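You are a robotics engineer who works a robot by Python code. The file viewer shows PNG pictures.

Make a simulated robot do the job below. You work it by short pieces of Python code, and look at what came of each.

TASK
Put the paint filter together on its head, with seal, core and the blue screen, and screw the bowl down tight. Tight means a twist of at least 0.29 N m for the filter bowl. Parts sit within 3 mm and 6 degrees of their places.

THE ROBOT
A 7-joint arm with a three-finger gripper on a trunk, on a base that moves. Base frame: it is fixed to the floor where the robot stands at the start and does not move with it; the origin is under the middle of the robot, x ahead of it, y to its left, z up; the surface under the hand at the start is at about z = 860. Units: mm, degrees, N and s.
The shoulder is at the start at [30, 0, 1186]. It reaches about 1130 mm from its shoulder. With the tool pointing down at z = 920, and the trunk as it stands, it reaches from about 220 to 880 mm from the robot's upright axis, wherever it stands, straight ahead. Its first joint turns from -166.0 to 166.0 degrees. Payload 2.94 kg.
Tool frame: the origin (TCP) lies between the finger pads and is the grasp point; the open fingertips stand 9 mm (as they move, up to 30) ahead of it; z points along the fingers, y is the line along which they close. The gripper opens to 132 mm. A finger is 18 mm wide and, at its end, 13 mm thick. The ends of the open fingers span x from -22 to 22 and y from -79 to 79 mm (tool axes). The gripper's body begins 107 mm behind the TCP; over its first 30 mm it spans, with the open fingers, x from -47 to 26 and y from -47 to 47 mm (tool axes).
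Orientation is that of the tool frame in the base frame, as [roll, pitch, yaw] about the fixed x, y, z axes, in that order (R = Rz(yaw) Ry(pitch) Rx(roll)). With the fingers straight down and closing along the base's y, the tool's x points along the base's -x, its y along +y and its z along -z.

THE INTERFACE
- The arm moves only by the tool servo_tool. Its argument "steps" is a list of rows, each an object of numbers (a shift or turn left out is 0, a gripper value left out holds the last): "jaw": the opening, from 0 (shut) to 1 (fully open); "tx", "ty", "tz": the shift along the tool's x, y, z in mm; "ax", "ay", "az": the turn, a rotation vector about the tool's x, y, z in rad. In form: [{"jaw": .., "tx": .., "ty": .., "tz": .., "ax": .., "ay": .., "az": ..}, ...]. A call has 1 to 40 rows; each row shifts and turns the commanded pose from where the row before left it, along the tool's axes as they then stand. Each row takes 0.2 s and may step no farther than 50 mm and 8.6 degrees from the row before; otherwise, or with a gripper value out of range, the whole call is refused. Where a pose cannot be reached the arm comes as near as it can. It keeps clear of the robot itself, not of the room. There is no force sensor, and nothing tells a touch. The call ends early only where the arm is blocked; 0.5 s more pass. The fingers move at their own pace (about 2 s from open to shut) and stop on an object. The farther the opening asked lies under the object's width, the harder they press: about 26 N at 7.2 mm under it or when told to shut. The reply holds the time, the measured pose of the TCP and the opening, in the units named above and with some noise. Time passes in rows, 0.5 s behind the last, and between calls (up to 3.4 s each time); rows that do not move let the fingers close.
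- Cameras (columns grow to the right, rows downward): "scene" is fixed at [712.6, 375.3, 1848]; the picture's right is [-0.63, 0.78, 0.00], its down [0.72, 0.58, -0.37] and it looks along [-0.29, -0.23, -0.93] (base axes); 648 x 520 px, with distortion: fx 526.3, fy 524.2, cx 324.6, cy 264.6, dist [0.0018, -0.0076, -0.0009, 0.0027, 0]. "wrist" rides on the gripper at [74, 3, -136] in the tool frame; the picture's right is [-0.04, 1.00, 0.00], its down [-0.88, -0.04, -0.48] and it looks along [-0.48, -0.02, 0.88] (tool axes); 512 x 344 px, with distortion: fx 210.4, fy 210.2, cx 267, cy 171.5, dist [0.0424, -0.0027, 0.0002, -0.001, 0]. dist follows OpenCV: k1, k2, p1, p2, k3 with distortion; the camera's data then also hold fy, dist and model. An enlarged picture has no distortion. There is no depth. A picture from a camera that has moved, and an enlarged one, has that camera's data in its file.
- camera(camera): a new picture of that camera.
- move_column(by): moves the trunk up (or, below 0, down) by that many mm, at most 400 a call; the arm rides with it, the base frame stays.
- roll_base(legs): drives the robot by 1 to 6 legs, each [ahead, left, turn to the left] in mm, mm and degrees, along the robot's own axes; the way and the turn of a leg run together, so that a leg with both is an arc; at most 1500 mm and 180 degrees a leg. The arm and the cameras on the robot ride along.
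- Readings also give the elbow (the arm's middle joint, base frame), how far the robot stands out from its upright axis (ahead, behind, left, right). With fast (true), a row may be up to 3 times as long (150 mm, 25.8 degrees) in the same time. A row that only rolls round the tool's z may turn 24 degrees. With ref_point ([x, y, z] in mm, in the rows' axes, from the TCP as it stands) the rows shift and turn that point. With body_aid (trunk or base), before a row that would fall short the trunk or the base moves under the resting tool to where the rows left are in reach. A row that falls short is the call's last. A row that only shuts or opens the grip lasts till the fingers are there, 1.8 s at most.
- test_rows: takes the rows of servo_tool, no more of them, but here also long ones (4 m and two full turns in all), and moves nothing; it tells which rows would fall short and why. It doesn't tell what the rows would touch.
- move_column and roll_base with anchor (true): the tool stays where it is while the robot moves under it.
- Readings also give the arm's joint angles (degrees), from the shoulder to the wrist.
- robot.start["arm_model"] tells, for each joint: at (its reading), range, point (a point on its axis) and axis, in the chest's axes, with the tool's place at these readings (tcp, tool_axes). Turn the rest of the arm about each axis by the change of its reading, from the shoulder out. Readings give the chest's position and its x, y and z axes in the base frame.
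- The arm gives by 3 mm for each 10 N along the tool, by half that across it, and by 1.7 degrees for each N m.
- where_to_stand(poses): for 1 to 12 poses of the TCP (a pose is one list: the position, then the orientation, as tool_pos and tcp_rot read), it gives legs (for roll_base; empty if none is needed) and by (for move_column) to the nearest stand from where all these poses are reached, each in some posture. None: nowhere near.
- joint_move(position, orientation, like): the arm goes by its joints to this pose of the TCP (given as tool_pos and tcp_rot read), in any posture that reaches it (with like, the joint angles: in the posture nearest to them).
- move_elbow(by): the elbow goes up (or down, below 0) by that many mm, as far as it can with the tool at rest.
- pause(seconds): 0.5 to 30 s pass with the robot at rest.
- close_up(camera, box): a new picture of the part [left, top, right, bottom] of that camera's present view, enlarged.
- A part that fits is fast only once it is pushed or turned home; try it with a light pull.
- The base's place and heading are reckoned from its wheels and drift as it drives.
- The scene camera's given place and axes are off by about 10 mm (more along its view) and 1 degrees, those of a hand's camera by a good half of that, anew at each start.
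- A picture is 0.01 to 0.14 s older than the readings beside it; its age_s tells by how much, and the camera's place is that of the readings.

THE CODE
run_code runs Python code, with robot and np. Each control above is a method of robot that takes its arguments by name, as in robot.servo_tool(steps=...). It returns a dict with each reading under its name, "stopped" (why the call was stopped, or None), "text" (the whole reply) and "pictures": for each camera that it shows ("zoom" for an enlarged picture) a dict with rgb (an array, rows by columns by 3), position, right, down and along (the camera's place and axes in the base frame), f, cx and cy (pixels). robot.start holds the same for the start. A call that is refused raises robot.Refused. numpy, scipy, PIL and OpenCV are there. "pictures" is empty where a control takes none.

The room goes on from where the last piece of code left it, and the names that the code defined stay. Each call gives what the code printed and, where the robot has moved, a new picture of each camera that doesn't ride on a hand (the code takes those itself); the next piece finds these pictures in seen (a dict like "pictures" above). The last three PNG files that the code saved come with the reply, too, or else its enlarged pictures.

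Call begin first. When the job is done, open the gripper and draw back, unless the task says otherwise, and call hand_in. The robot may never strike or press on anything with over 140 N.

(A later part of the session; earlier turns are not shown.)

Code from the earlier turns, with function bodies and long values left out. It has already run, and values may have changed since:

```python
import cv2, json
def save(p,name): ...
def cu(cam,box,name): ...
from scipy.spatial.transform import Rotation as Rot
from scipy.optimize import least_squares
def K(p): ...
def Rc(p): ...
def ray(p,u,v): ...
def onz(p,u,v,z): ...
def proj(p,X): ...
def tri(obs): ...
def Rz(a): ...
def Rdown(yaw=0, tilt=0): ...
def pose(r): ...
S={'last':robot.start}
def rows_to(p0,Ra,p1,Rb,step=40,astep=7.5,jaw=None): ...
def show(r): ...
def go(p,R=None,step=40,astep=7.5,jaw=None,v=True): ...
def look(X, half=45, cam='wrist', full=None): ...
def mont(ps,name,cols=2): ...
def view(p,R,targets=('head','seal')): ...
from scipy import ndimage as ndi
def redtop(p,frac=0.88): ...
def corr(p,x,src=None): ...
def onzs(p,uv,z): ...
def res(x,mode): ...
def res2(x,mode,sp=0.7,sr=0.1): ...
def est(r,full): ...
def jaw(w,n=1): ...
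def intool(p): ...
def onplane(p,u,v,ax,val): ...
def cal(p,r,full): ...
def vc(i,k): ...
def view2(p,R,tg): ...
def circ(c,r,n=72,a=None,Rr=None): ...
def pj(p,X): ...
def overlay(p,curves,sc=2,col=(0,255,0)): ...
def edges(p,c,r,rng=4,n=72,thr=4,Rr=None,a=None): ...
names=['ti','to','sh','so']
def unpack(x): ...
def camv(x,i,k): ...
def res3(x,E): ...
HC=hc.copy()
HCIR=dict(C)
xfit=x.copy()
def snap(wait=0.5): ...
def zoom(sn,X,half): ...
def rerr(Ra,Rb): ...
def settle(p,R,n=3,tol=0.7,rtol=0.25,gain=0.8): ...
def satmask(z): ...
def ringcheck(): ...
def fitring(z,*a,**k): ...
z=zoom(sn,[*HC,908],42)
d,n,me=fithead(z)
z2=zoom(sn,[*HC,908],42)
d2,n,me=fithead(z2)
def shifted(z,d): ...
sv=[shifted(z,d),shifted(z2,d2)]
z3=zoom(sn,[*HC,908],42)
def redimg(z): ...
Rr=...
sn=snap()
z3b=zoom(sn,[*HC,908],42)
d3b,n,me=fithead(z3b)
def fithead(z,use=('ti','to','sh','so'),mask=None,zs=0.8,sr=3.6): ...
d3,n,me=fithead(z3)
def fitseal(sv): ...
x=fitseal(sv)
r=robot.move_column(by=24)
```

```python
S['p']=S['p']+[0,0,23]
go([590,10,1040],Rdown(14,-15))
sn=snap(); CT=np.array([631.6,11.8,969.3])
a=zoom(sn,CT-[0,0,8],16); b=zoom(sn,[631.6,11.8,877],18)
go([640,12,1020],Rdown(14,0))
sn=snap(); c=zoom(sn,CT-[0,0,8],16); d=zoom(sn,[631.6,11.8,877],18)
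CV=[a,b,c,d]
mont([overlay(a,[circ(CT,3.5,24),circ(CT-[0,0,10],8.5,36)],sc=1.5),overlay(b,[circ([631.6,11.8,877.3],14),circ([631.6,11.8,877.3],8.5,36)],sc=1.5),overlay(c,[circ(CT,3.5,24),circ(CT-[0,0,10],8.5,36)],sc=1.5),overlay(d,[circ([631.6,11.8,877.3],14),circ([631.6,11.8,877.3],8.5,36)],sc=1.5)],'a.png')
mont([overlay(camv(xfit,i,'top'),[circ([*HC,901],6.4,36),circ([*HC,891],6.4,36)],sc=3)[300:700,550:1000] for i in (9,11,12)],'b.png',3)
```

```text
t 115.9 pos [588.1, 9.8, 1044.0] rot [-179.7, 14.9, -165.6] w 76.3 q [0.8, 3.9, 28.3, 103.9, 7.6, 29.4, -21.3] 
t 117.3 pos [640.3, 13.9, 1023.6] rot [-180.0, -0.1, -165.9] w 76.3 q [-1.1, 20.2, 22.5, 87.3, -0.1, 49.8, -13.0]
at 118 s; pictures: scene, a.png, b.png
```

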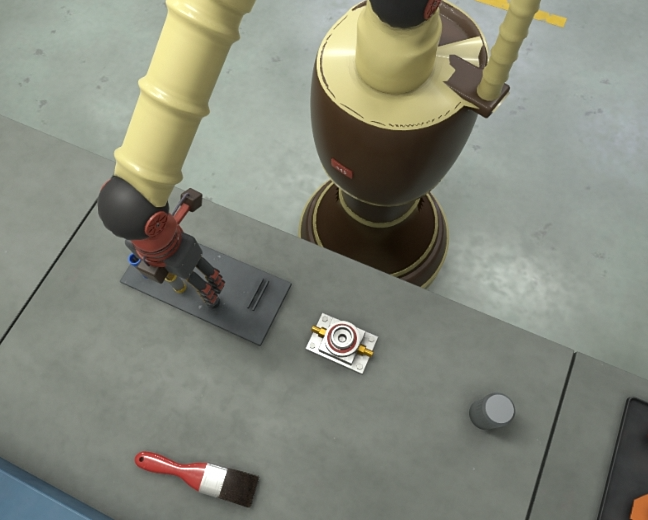

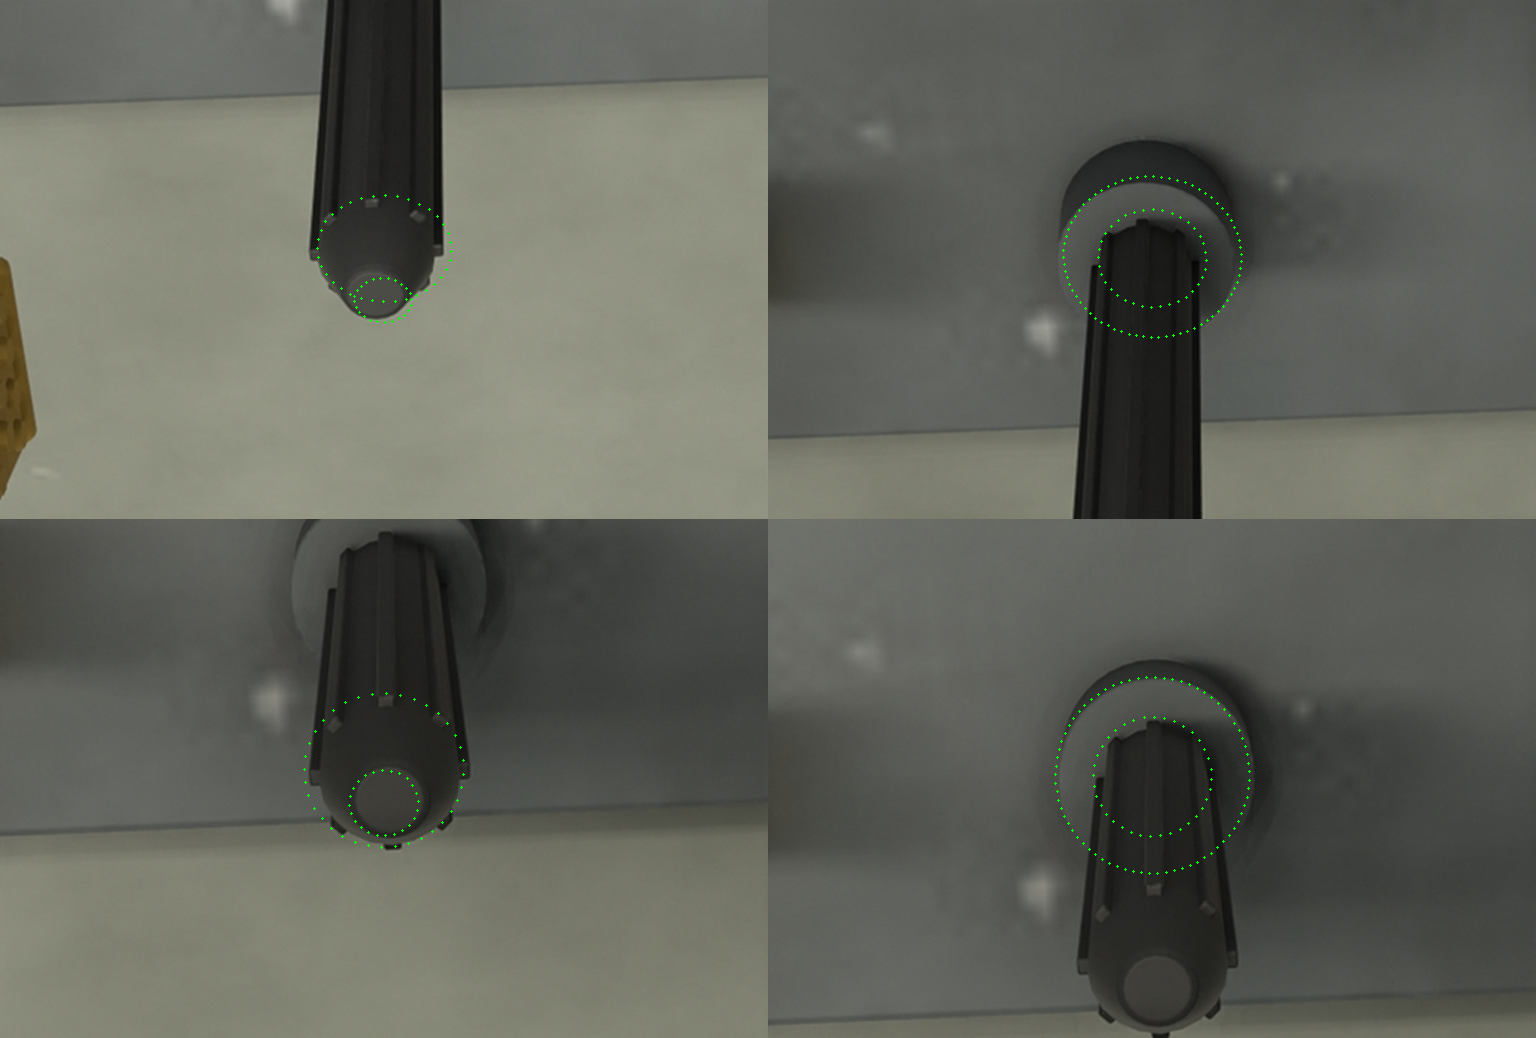

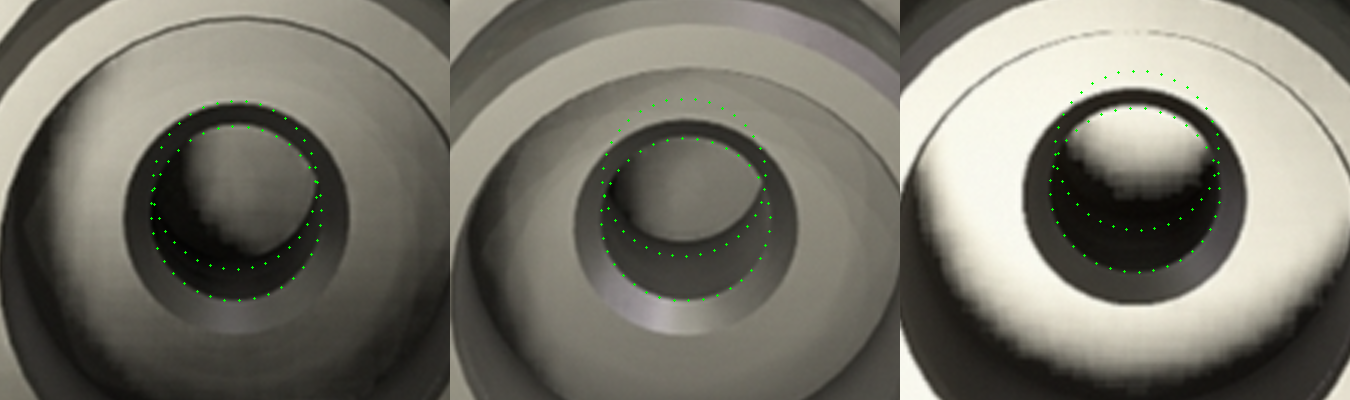

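```python
jaw(38)
sn=settle([631.6,11.8,1010],Rdown(14),n=2)
go(S['p']-[0,0,57],step=12)
sn=settle([631.7,11.9,952.5],Rdown(14),n=2)
z=zoom(sn,[631.6,11.8,935],45)
mont([overlay(sn['cam'],[],sc=1.5),overlay(z,[circ(CT,3.5,24),circ(CT-[0,0,10],8.3,36),circ([631.6,11.8,877.3],14)],sc=1.5)],'a.png')
```

```text
t 119.1 pos [640.2, 14.1, 1024.9] rot [-179.8, -0.1, -165.9] w 38.3 q [-1.2, 20.4, 22.5, 87.0, -0.2, 49.7, -12.8] 
  at [ 640.5   13.8 1024.7] err [ -8.9  -2.  -14.7] [ 0.2   0.04 -0.1 ]
  at [ 633.7   11.9 1010.7] err [-2.1 -0.1 -0.7] [ 0.19  0.04 -0.08]
  at [ 632.9    9.9 1010.6] err [-1.3  1.9 -0.6] [ 0.22 -0.   -0.1 ]
t 123.5 pos [631.8, 8.6, 954.4] rot [-180.0, 0.2, -165.9] w 38.3 q [-0.7, 23.5, 26.2, 88.0, 0.2, 41.8, -13.6] 
  at [631.9   8.5 953.9] err [-0.2  3.4 -1.4] [-0.05  0.23 -0.1 ]
  at [632.4  10.7 952. ] err [-0.7  1.2  0.5] [-0.11  0.24 -0.1 ]
  at [632.   12.  952.9] err [-0.3 -0.1 -0.4] [-0.01 -0.46 -0.09]
at 126 s; pictures: scene, a.png
```

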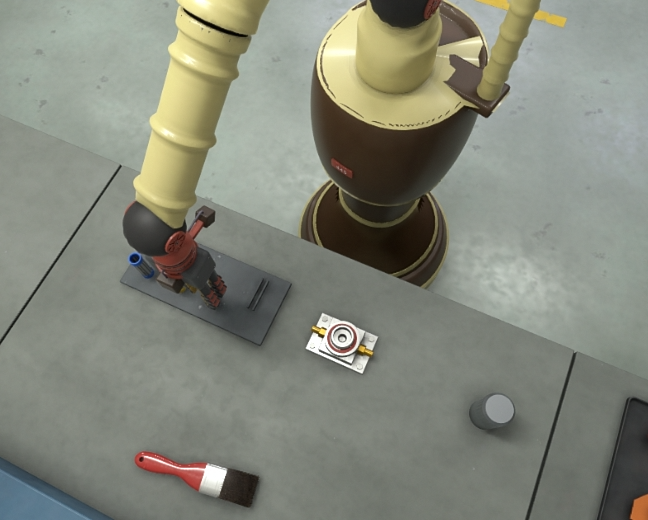

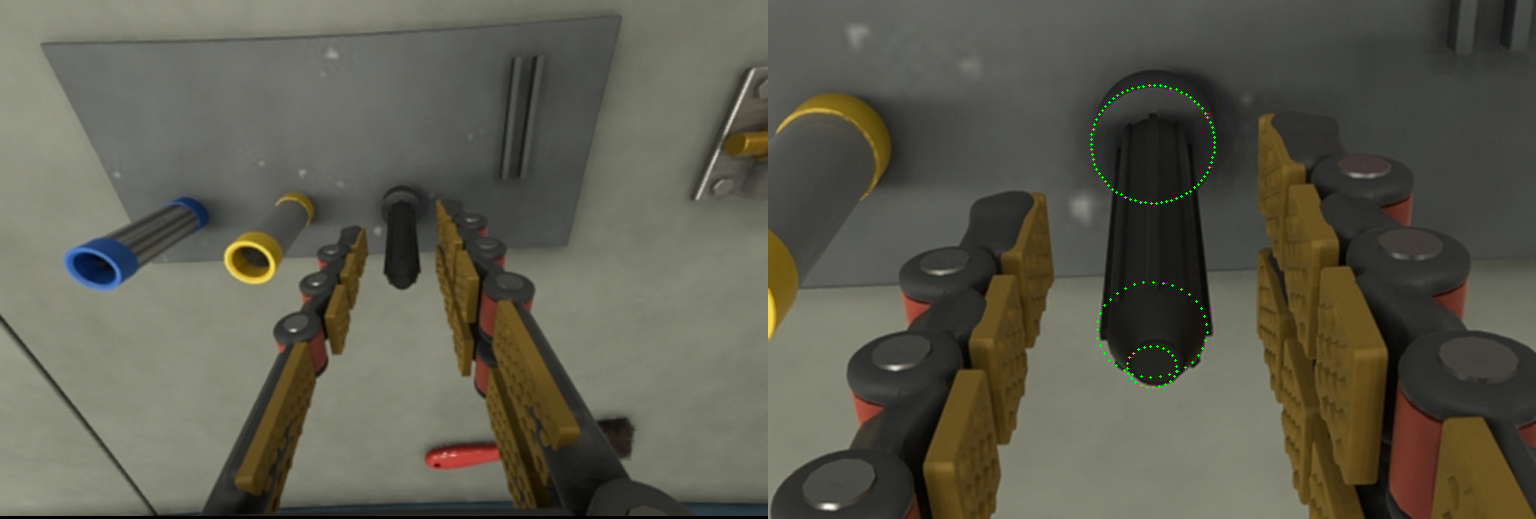

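```python
jaw(22,1); jaw(6,4)
sn=snap(); zg=zoom(sn,[631.6,11.8,925],40); sng=sn; print(sn['p'])
go(S['p']+[0,0,8],step=2.5)
sn=snap(); z1=zoom(sn,sn['p']-[0,0,60],25); print(sn['p'])
go(S['p']+[0,0,22],step=5)
sn=snap(); z2=zoom(sn,sn['p']-[0,0,70],22); print(sn['p'])
def bright(z,g=0.55):
    q=dict(z); q['rgb']=(255*(z['rgb']/255.)**g).astype(np.uint8); return q
z3=zoom(sn,sn['p']-[0,0,25],40)
mont([overlay(bright(zz),[],sc=1.5) for zz in (zg,z1,z2,z3)],'a.png')
```

```text
t 127.0 pos [632.2, 12.0, 953.3] rot [179.9, -0.5, -165.9] w 22.6 q [-1.0, 24.0, 25.9, 87.5, 0.1, 42.9, -13.2] 
t 128.8 pos [631.8, 12.0, 952.8] rot [179.7, -0.2, -165.8] w 16.4 q [-0.9, 23.7, 26.1, 87.8, 0.5, 42.4, -13.6] 
[631.55828157  11.600778   952.7442515 ]
t 130.4 pos [633.4, 11.7, 960.2] rot [179.6, -0.1, -166.0] w 16.4 q [-0.9, 23.3, 25.7, 87.8, 0.5, 43.2, -13.6] 
[632.96993907  11.05084712 960.28636577]
t 132.4 pos [633.3, 13.4, 982.6] rot [179.6, -0.3, -165.9] w 16.4 q [-1.0, 21.9, 24.8, 87.8, 0.5, 45.5, -13.5] 
[633.21643499  13.32002418 982.15948087]
at 133 s; pictures: scene, a.png
```

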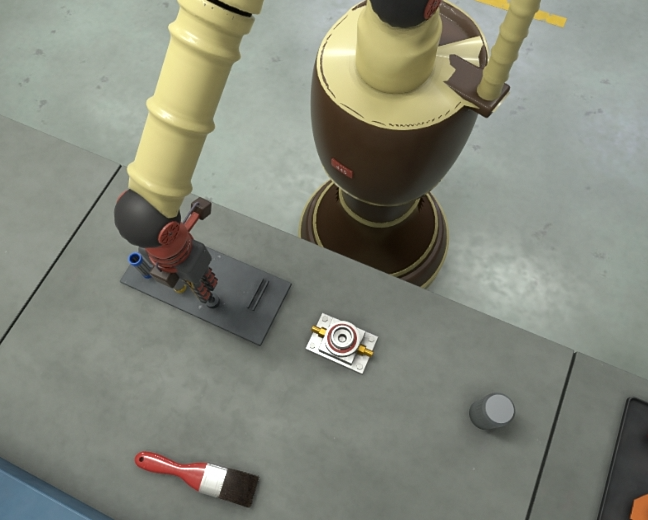

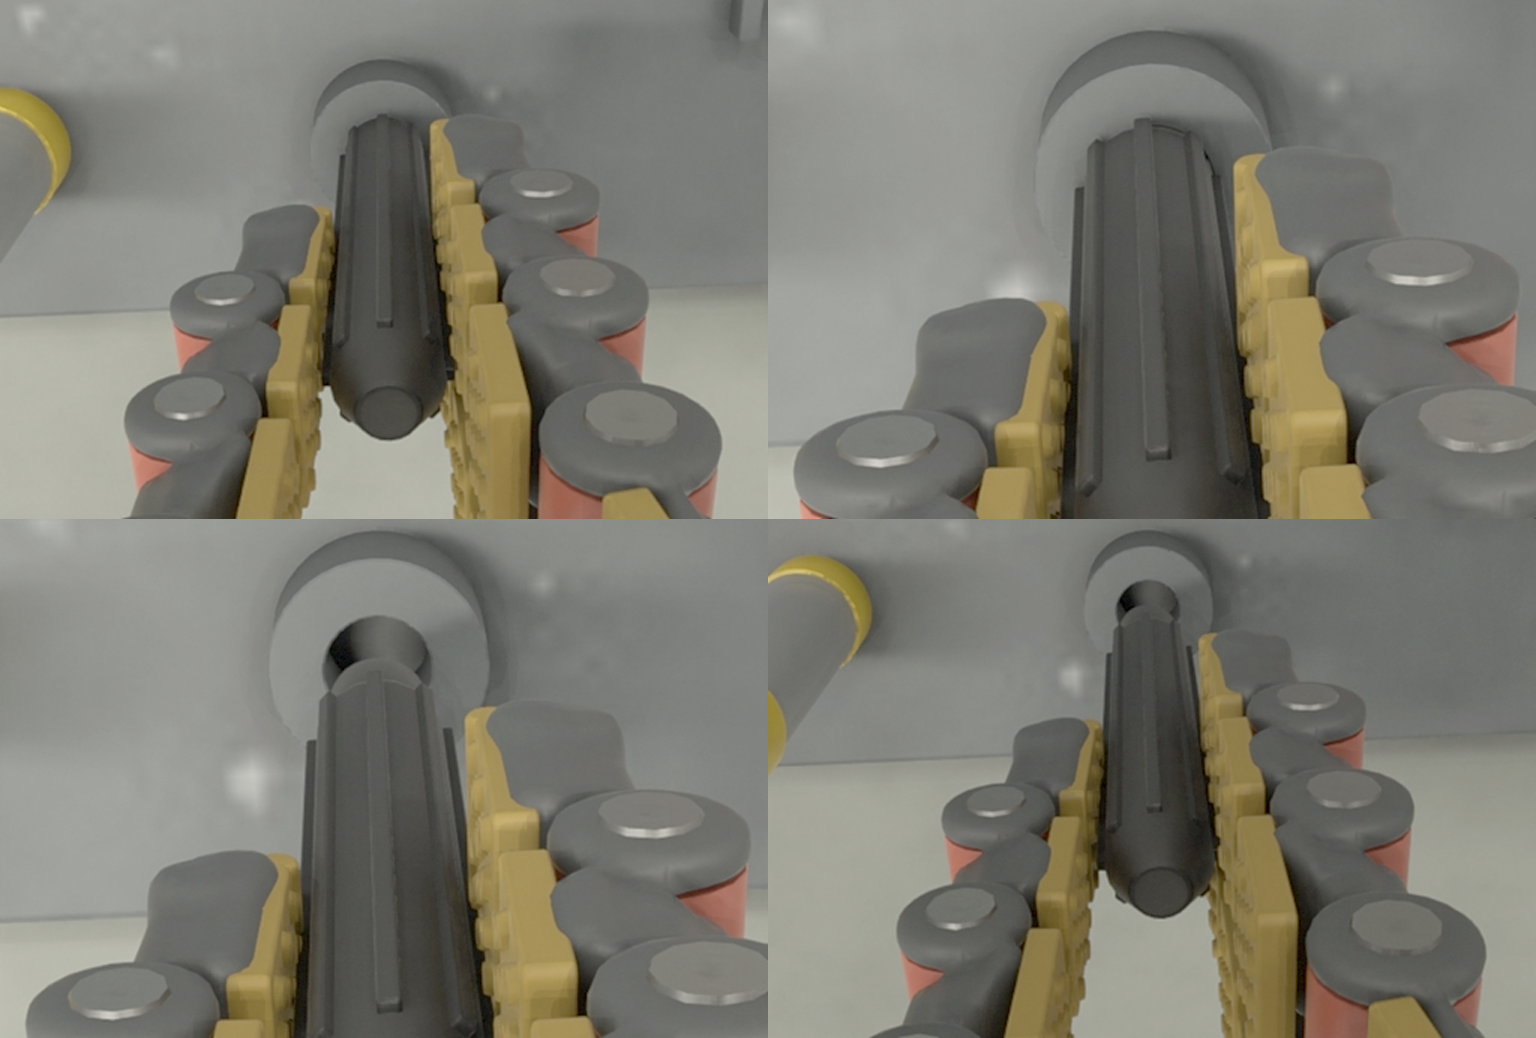

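```python
def totool(z,sn):
    q=dict(z); q['position']=sn['R'].T@(z['position']-sn['p']); q['right'],q['down'],q['along']=(sn['R'].T@Rc(z)).T; return q
u=lambda a,b:((a+.5)/1.5-.5,(b+.5)/1.5-.5)
tg_=totool(zg,sng); t3=totool(z3,sn); t2=totool(z2,sn)
print('axis at grasp',sng['R'].T@(np.array([631.6,11.8,969.3])-sng['p']),sng['R'].T@(np.array([631.6,11.8,877.3])-sng['p']))
print('top',onplane(tg_,*u(388,412),2,-16.5),onplane(t3,*u(392,372),2,-16.5))
print('rib top',onplane(tg_,*u(385,322),2,-6.5),onplane(t3,*u(386,287),2,-6.5))
print('rib bottom',onplane(tg_,*u(383,115),2,73),onplane(t3,*u(377,98),2,73),onplane(t2,*u(373,151),2,73))
print('stub',onplane(t2,*u(378,138),2,87))
go([633,13,1060],Rdown(14),step=20)
go([600,150,1060],Rdown(14),step=30)
sn=snap(); z=zoom(sn,sn['p']-[0,0,70],15); zt=totool(z,sn)
sc=look(sn['p']-[0,0,40],60,'scene')
mont([overlay(bright(zt),[circ([0,0,87],6,36),circ([0,0,73],8.3,36)],sc=1.5),sc],'a.png')
```

```text
axis at grasp [ -0.03083507   0.27040388 -16.55476274] [-0.35450109 -0.21521959 75.44338621]
top [  0.64540832   0.65731481 -16.5       ] [  5.07943011   1.24166765 -16.5       ]
rib top [ 7.43157131  0.57762329 -6.5       ] [11.34421974  0.78332133 -6.5       ]
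rib bottom [ 7.79629337  0.09414014 73.        ] [10.28582154 -1.06334075 73.        ] [11.28688419 -1.04066137 73.        ]
stub [ 8.432394   -0.70990616 87.        ]
t 134.3 pos [636.9, 10.2, 1062.3] rot [-179.8, 0.3, -165.9] w 16.4 q [-1.0, 17.8, 21.3, 87.1, -0.1, 53.3, -13.1] 
t 136.3 pos [600.5, 151.3, 1065.0] rot [-179.8, 0.3, -165.9] w 16.4 q [-14.8, 15.3, 22.2, 89.5, -0.2, 52.4, 0.8]
at 137 s; pictures: scene, a.png
```

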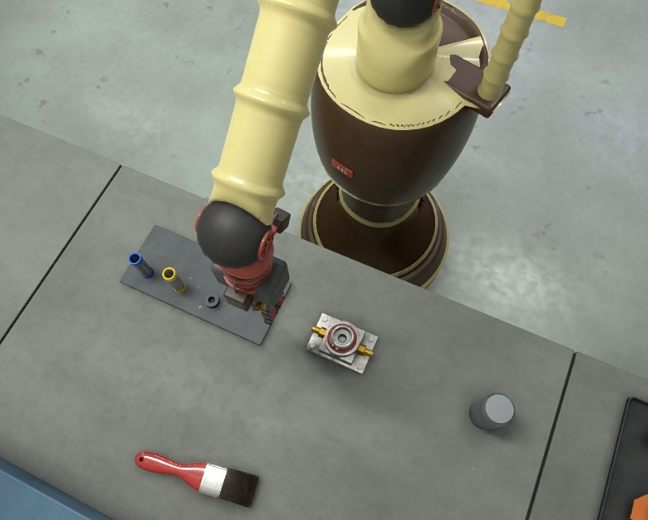

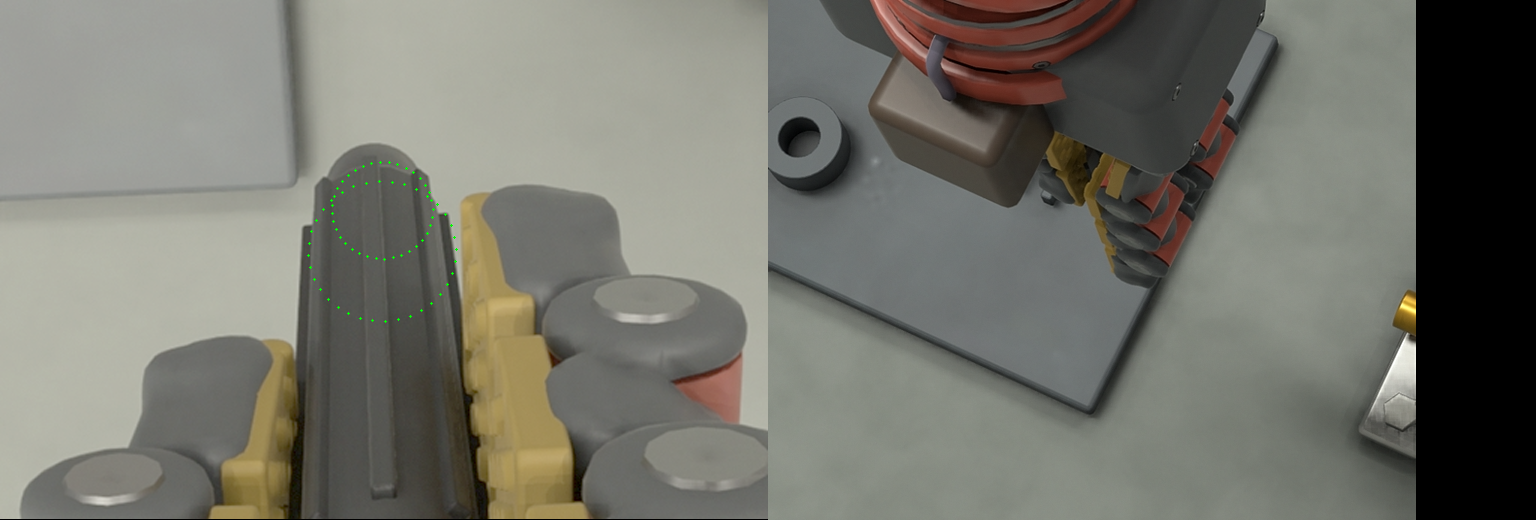

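```python
print('rib top',onplane(zt,*u(384,492),2,-6.5),'rib bottom',onplane(zt,*u(372,167),2,73),'stub',onplane(zt,*u(376,143),2,87))
t1=totool(z1,sng)
def corepics():
    a=intool(robot.close_up(camera='wrist',box=[224,122,310,180])['pictures']['zoom'])
    b=intool(robot.close_up(camera='wrist',box=[224,150,310,208])['pictures']['zoom'])
    return a,b
a1,b1=corepics(); r=robot.pause(seconds=5); show(r); a2,b2=corepics()
mont([overlay(bright(q),[],sc=1.5) for q in (a1,b1,a2,b2)],'a.png')
```

```text
rib top [10.93019361  0.80293788 -6.5       ] rib bottom [ 9.92150868 -0.65144437 73.        ] stub [ 8.3052765  -0.35174997 87.        ]
t 141.8 pos [600.5, 151.1, 1065.0] rot [-179.8, 0.3, -165.9] w 16.4 q [-14.8, 15.4, 22.2, 89.5, -0.2, 52.5, 0.8]
at 142 s; pictures: scene, a.png
```

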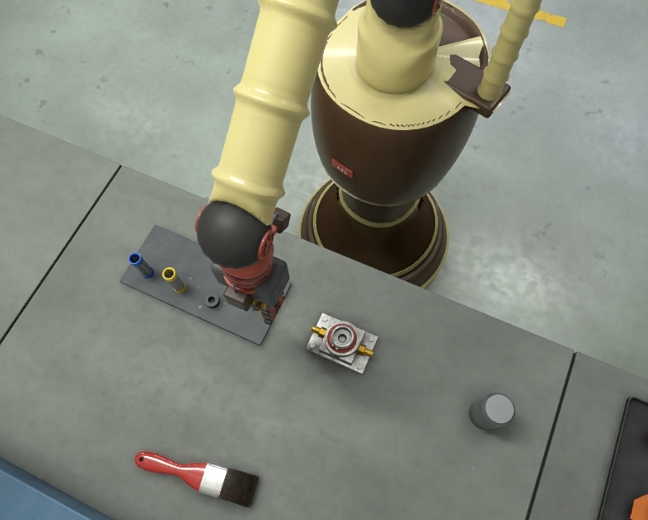

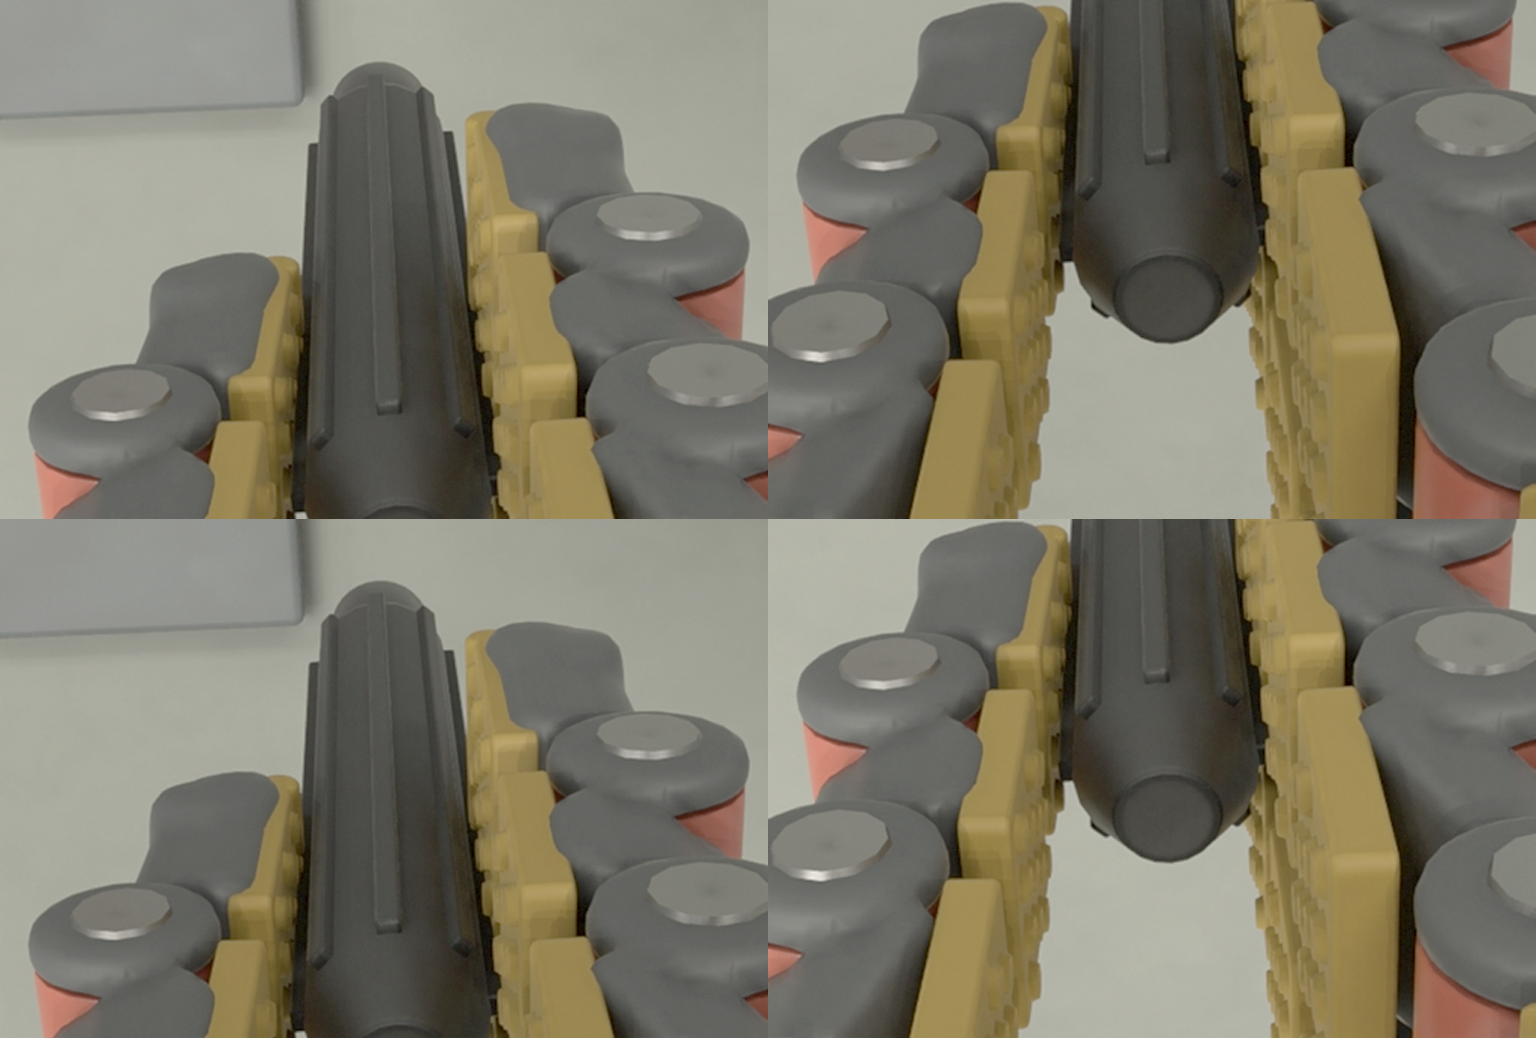

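```python
for nm,q,pts,zz in (('grasp',tg_,[(323,380),(456,372)],-6.5),('now',b2,[(292,258),(500,243)],-6.5),('now',b2,[(292,258),(500,243)],0.7)):
    A,B_=[onplane(q,*u(*p_),2,zz) for p_ in pts]; print(nm,zz,A.round(2),B_.round(2),np.linalg.norm(A-B_).round(2))
for nm,q,pts,zz in (('grasp',tg_,[(340,156)],73),('now',a2,[(309,144),(453,132)],80.2)):
    print(nm,[onplane(q,*u(*p_),2,zz).round(2) for p_ in pts])
Rt=Rot.from_euler('x',50,degrees=True).as_matrix()@Rdown(0)
print(Rt[:,2])
go([600,150,1100],Rt)
sn=snap(); sc=look(sn['p']+sn['R']@[0,0,40],70,'scene'); SC1=(sn,sc)
save({'rgb':overlay(bright(sc,0.7),[],sc=2)},'a.png')
```

```text
grasp -6.5 [-0.69 -7.72 -6.5 ] [-0.21  9.3  -6.5 ] 17.03
now -6.5 [ 2.68 -6.94 -6.5 ] [ 3.33  8.83 -6.5 ] 15.78
now 0.7 [-1.55 -7.56  0.7 ] [-0.86  9.13  0.7 ] 16.71
grasp [array([ 0.09, -8.41, 73.  ])]
now [array([ 0.91, -9.11, 80.2 ]), array([ 1.65,  7.71, 80.2 ])]
[ 0.          0.76604444 -0.64278761]
t 144.2 pos [601.0, 149.7, 1103.0] rot [130.3, 0.1, -179.8] w 16.4 q [5.7, 15.4, 27.4, 91.2, 55.8, 66.6, -39.3]
at 145 s; pictures: scene, a.png
```

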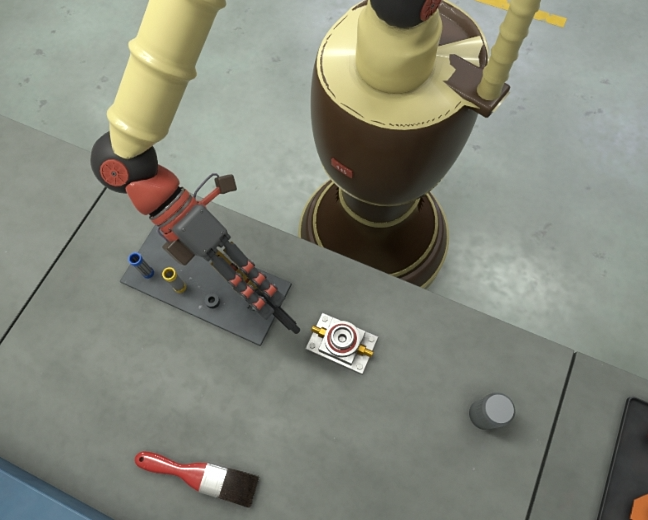

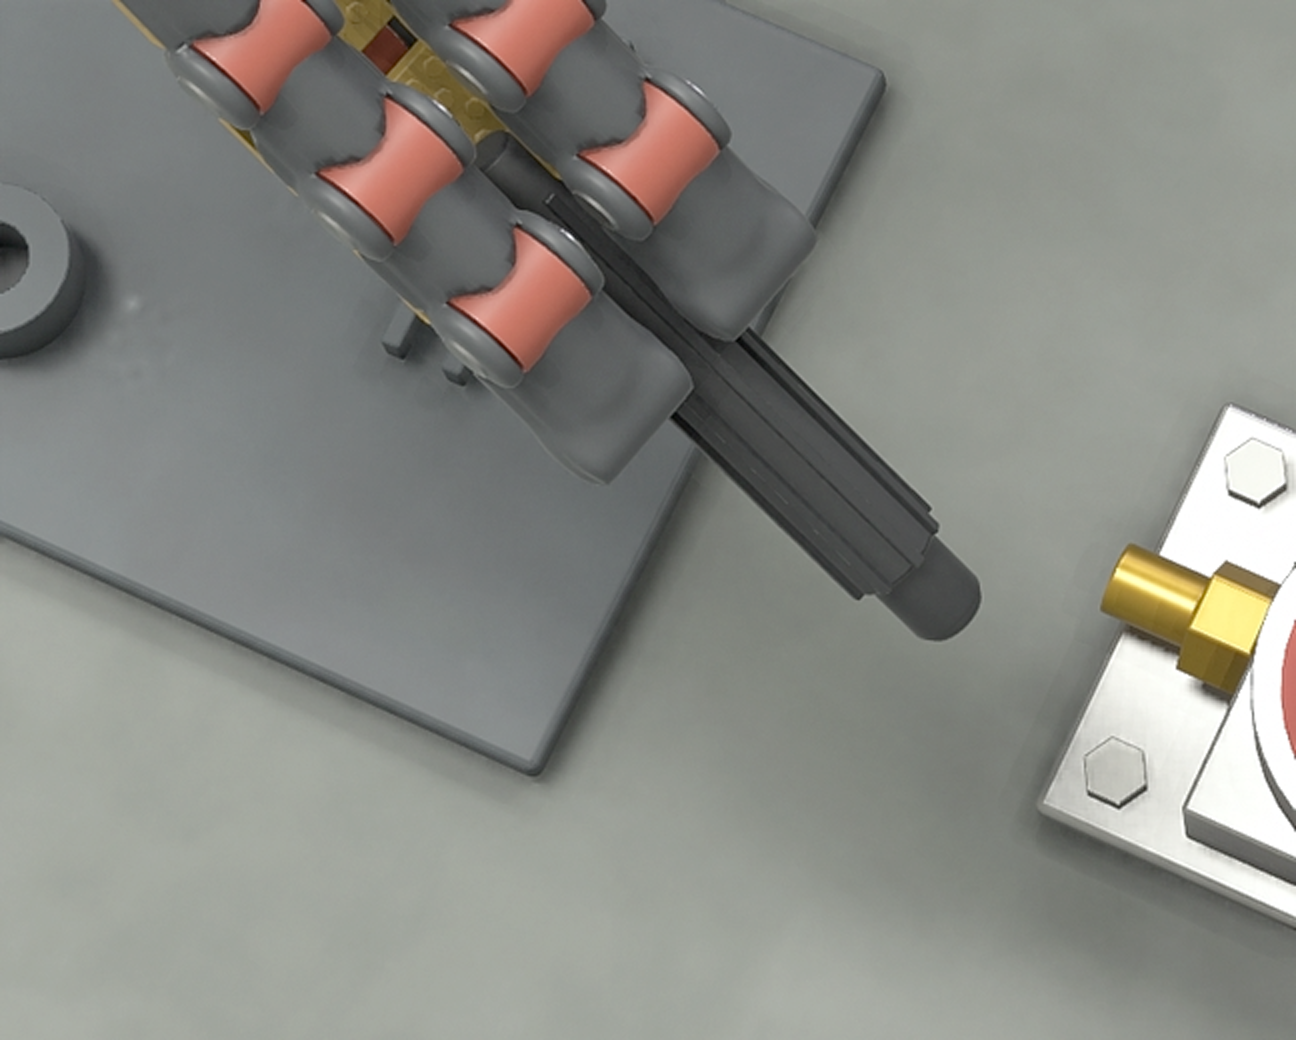

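```python
go([590,170,1080],Rdown(14))
a2,b2=corepics()
go([*HC,1060],Rdown(14),step=25)
go([*HC,1030],Rdown(14),step=12)
sn=settle([*HC,1028],Rdown(14),n=2)
a3,b3=corepics()
z=zoom(sn,[*HC,915],36)
mont([overlay(bright(a2),[circ([0,-.7,80.2],8.3,8),circ([0,-.9,93.6],6,36),circ([0,.8,.7],8.3,8)],sc=1.5),overlay(bright(b2),[circ([0,.8,.7],8.3,8),circ([0,.9,-9.3],3.5,24)],sc=1.5),overlay(bright(a3),[],sc=1.5),overlay(z,[circ([*HC,HCIR[k][0]],HCIR[k][1]) for k in names],sc=1.5)],'a.png')
```

```text
t 146.6 pos [590.9, 167.7, 1083.8] rot [-179.7, 0.4, -166.0] w 16.4 q [-16.6, 14.0, 21.4, 89.9, -0.2, 54.1, 2.7] 
t 148.1 pos [538.8, 256.7, 1063.4] rot [180.0, 0.2, -166.0] w 16.4 q [-26.7, 12.9, 23.4, 92.9, 0.1, 50.3, 12.7] 
t 149.3 pos [536.8, 260.7, 1031.5] rot [-179.9, 0.2, -166.0] w 16.4 q [-27.0, 14.4, 25.1, 93.2, 0.0, 46.8, 13.0] 
  at [ 537.3  260.4 1030.9] err [-1.2  0.1 -2.9] [0.02 0.21 0.03]
  at [ 536.5  258.9 1029. ] err [-0.4  1.5 -1. ] [-0.01  0.2   0.02]
  at [ 535.4  260.3 1027.4] err [0.7 0.2 0.6] [ 0.22 -0.26  0.01]
at 152 s; pictures: scene, a.png
```

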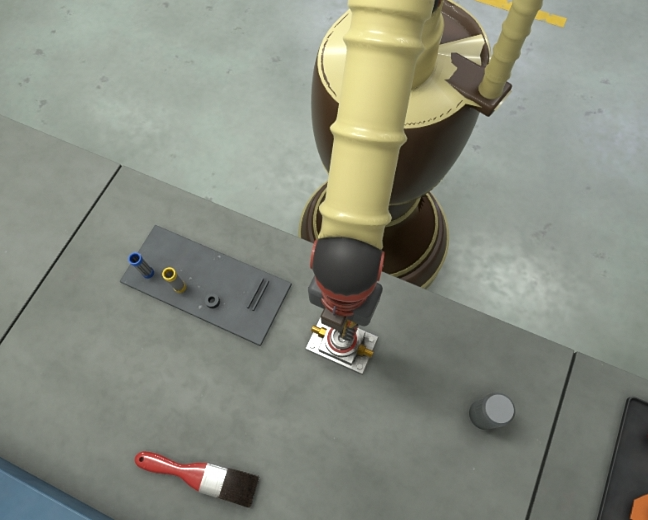

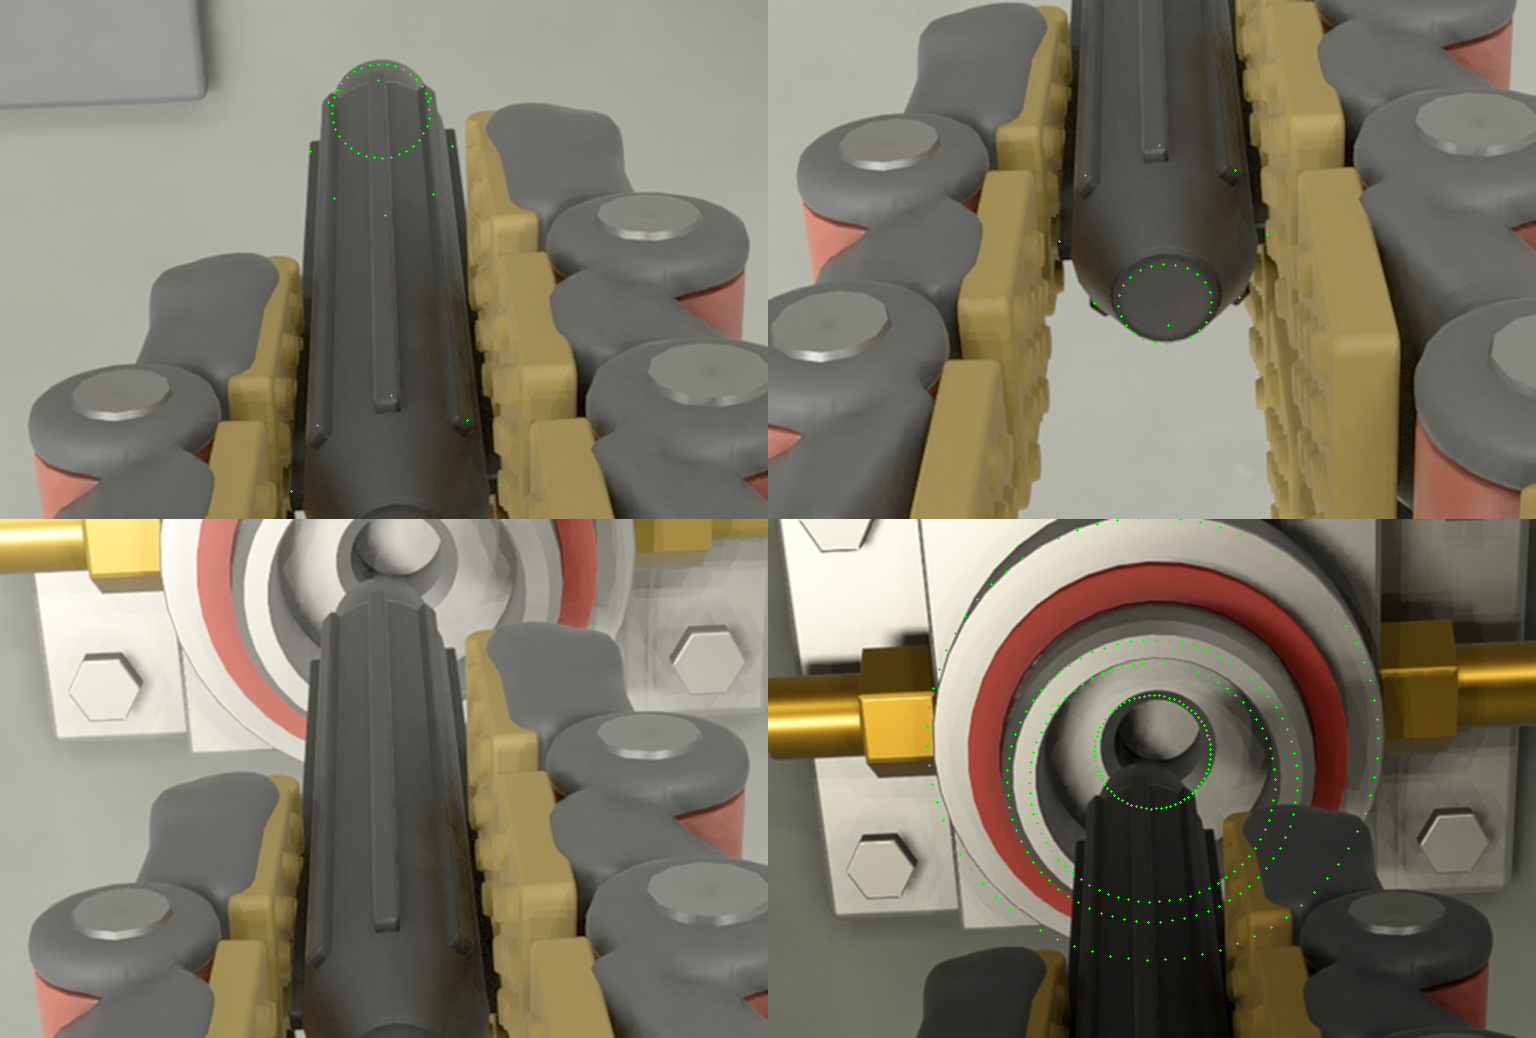

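```python
cb=np.array([0.5,-0.6,94.]); ct=np.array([0,0.9,-9.3])
def upright(R,axis_tool):
    a=R@axis_tool; a/=np.linalg.norm(a); rv=np.cross(a,[0,0,-1.]); return Rot.from_rotvec(rv).as_matrix()@R
def heldmask(z,sn,pts):
    uv=pj(z,sn['p']+pts@sn['R'].T); m=np.zeros(z['rgb'].shape[:2],np.uint8)
    cv2.fillConvexPoly(m,cv2.convexHull(uv.astype(np.int32)),1); return ndi.binary_dilation(m>0,iterations=4)
def fingermask(z,sn,w):
    M=np.zeros(z['rgb'].shape[:2],bool)
    for xs,sg in ((12,-1),(25,1)):
        pts=np.array([[x_,sg*y_,z_] for x_ in (-xs,xs) for y_ in (w/2-1,w/2+22) for z_ in (31,-40)]); M|=heldmask(z,sn,pts)
    return M
def check(b,t,rad,half=36,name='a.png'):
    sn=snap(); z=zoom(sn,[*HC,912],half)
    M=satmask(z)|heldmask(z,sn,np.vstack([circ(b,rad),circ(t,rad)]))|fingermask(z,sn,sn['r']['grip_width'])
    d,n,me=fithead(z,mask=M)
    B=sn['p']+sn['R']@b-d; T=sn['p']+sn['R']@t-d; a=(T-B)/np.linalg.norm(T-B)
    print('tcp',sn['p'].round(1),'d',d.round(1),n,round(me,2),'bottom off',(B[:2]-HC).round(2),'z',B[2].round(1),'top off',(T[:2]-HC).round(2),'lean',np.degrees(a[:2]).round(2),'w',sn['r']['grip_width'])
    save({'rgb':overlay(bright(z,.7),[circ(np.array([*HC,HCIR[k][0]])+d,HCIR[k][1]) for k in names],sc=2)},name)
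    return B,T,sn,z,d
def correct(B,T,dz,g=0.8,gr=0.8,bt=None,step=3):
    # shift the command so that the part's bottom comes to the axis, and turn it upright about its bottom
    a=(B-T)/np.linalg.norm(B-T); dR=Rot.from_rotvec(gr*np.cross(a,[0,0,-1.])).as_matrix()
    piv=S['p']+S['R']@bt; Rn=dR@S['R']
    pn=piv+np.array([*(g*(HC-B[:2])),dz])-Rn@bt
    return go(pn,Rn,step=step,v=False)
B,T,sn,z,d=check(cb,ct,8.5)
correct(B,T,-10,bt=cb,g=1,gr=1)
B,T,sn,z,d=check(cb,ct,8.5)
correct(B,T,-10,bt=cb)
B,T,sn,z,d=check(cb,ct,8.5)
correct(B,T,906-B[2],bt=cb,gr=0.5)
B,T,sn,z,d=check(cb,ct,8.5)
```

```text
tcp [ 535.3  260.2 1027.4] d [-0.5  0.6 -1.5] 194 0.05 bottom off [-1.01 -1.94] z 934.9 top off [-0.44  0.03] lean [0.32 1.09] w 16.4
tcp [ 534.9  261.4 1017.4] d [ 0.4  1.2 -1.5] 190 0.05 bottom off [-1.42  0.24] z 924.9 top off [-1.87  0.48] lean [-0.25  0.14] w 16.4
tcp [ 537.3  261.3 1008.9] d [-0.1  0.8 -0.6] 179 0.05 bottom off [0.82 0.98] z 915.5 top off [1.11 0.7 ] lean [ 0.16 -0.16] w 16.4
tcp [536.5 260.2 999.1] d [ 0.2  0.5 -0.8] 120 0.05 bottom off [-0.28  0.21] z 905.9 top off [-0.04 -0.08] lean [ 0.13 -0.16] w 16.4
at 158 s; pictures: scene, a.png
```

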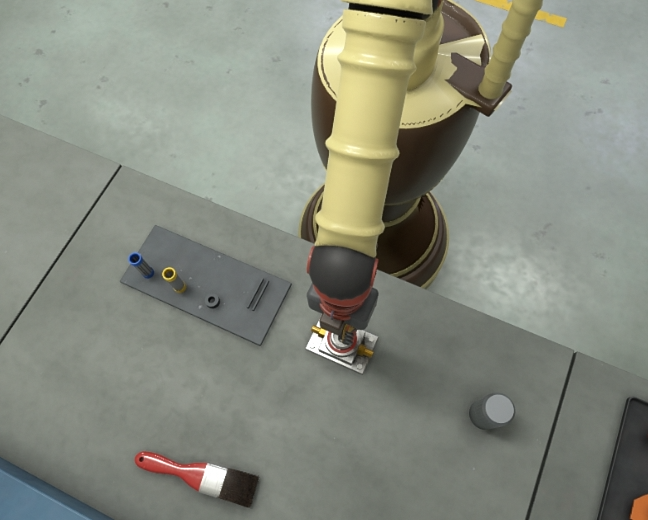

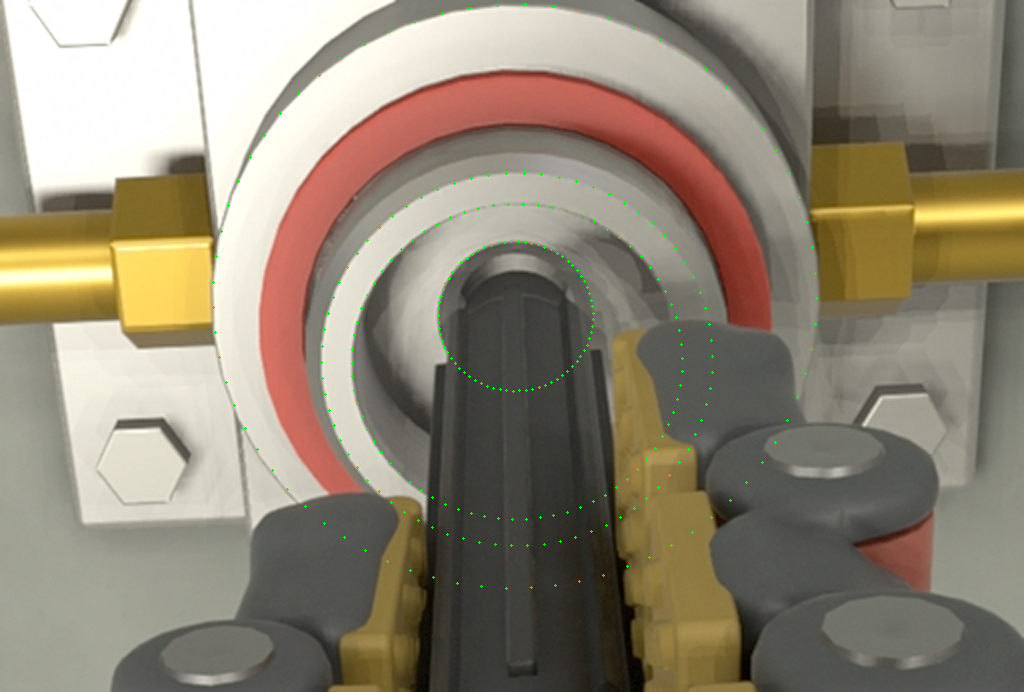

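```python
def shift(ref,cur,box):
    x0,y0,x1,y1=box; g=lambda z:cv2.Laplacian(cv2.GaussianBlur(np.asarray(z['rgb']).astype(np.float32).mean(2),(0,0),1.5),cv2.CV_32F)
    m=cv2.matchTemplate(g(cur),g(ref)[y0:y1,x0:x1],cv2.TM_CCOEFF_NORMED); _,v,_,l=cv2.minMaxLoc(m); return l[0]-x0,l[1]-y0,round(v,2)
def inhand():
    a,b=corepics(); s_=shift(b3,b,(205,80,325,215)); print('   in-hand shift px',s_,'~slip up mm',round(s_[1]/4.6,1)); return a,b
inhand()
for dz in (4,3,3):
    go(S['p']-[0,0,dz],step=1.5,v=False); print('cmd z',S['p'][2].round(1))
    B,T,sn,z,d=check(cb,ct,8.5); a,b=inhand()
```

```text
in-hand shift px (0, 0, 0.99) ~slip up mm 0.0
cmd z 993.4
tcp [537.1 259.6 993.7] d [ 0.2 -0.4 -1.2] 108 0.05 bottom off [0.28 0.51] z 900.9 top off [0.61 0.24] lean [ 0.18 -0.15] w 16.4
   in-hand shift px (0, 0, 0.98) ~slip up mm 0.0
cmd z 990.4
tcp [537.  260.1 992.3] d [-0.3 -0.5 -0.7] 105 0.05 bottom off [0.63 1.03] z 899.0 top off [0.99 0.75] lean [ 0.2  -0.15] w 16.4
   in-hand shift px (0, 0, 0.98) ~slip up mm 0.0
cmd z 987.4
tcp [537.  260.8 989.5] d [ 0.1  0.8 -1.1] 101 0.05 bottom off [0.42 0.48] z 896.6 top off [0.59 0.33] lean [ 0.09 -0.08] w 16.4
   in-hand shift px (0, 0, 0.98) ~slip up mm 0.0
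at 161 s; pictures: scene, a.png
```

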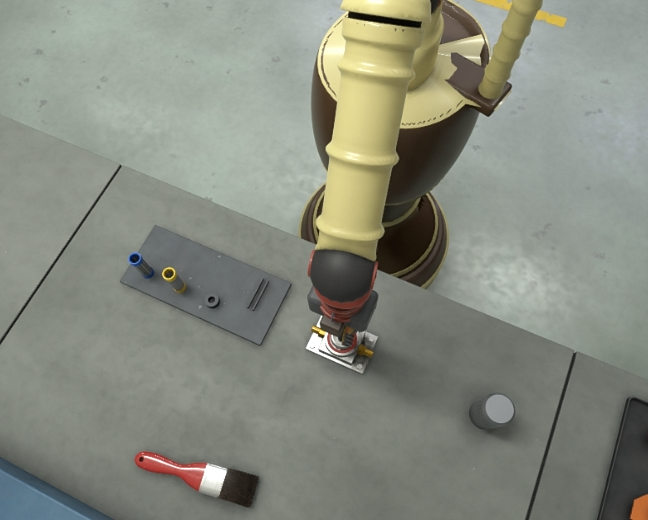

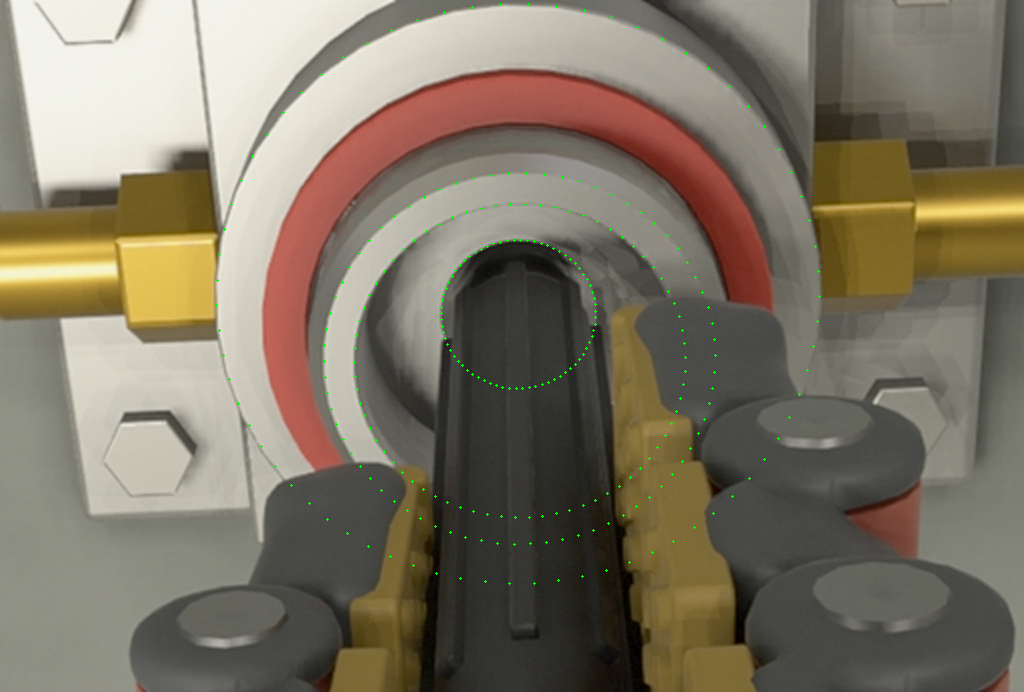

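```python
for k,dz in enumerate((3,3,2.5,2)):
    go(S['p']-([0.2,0.2,dz] if k==0 else [0,0,dz]),step=1.5,v=False); print('cmd z',S['p'][2].round(1))
    B,T,sn,z,d=check(cb,ct,8.5); a,b=inhand()
    if shift(b3,b,(205,80,325,215))[1]>6: break
```

```text
cmd z 984.4
tcp [537.  260.6 985.7] d [ 0.5  0.9 -2.3] 92 0.06 bottom off [0.25 0.24] z 893.9 top off [ 0.23 -0.14] lean [-0.01 -0.21] w 16.4
   in-hand shift px (0, 0, 0.98) ~slip up mm 0.0
cmd z 981.4
tcp [537.3 260.5 983.5] d [ 0.6  0.6 -1.3] 88 0.05 bottom off [0.26 0.34] z 890.8 top off [0.42 0.09] lean [ 0.09 -0.13] w 16.4
   in-hand shift px (0, 0, 0.97) ~slip up mm 0.0
cmd z 978.9
tcp [536.2 260.3 981.1] d [-0.5  0.5 -1. ] 76 0.05 bottom off [0.31 0.23] z 888.2 top off [0.35 0.02] lean [ 0.02 -0.11] w 16.4
   in-hand shift px (0, 0, 0.97) ~slip up mm 0.0
cmd z 976.9
tcp [536.3 260.4 980.9] d [-0.5  0.6 -1. ] 76 0.05 bottom off [0.28 0.19] z 887.9 top off [0.44 0.02] lean [ 0.09 -0.09] w 16.4
   in-hand shift px (0, 0, 0.97) ~slip up mm 0.0
at 166 s; pictures: scene, a.png
```

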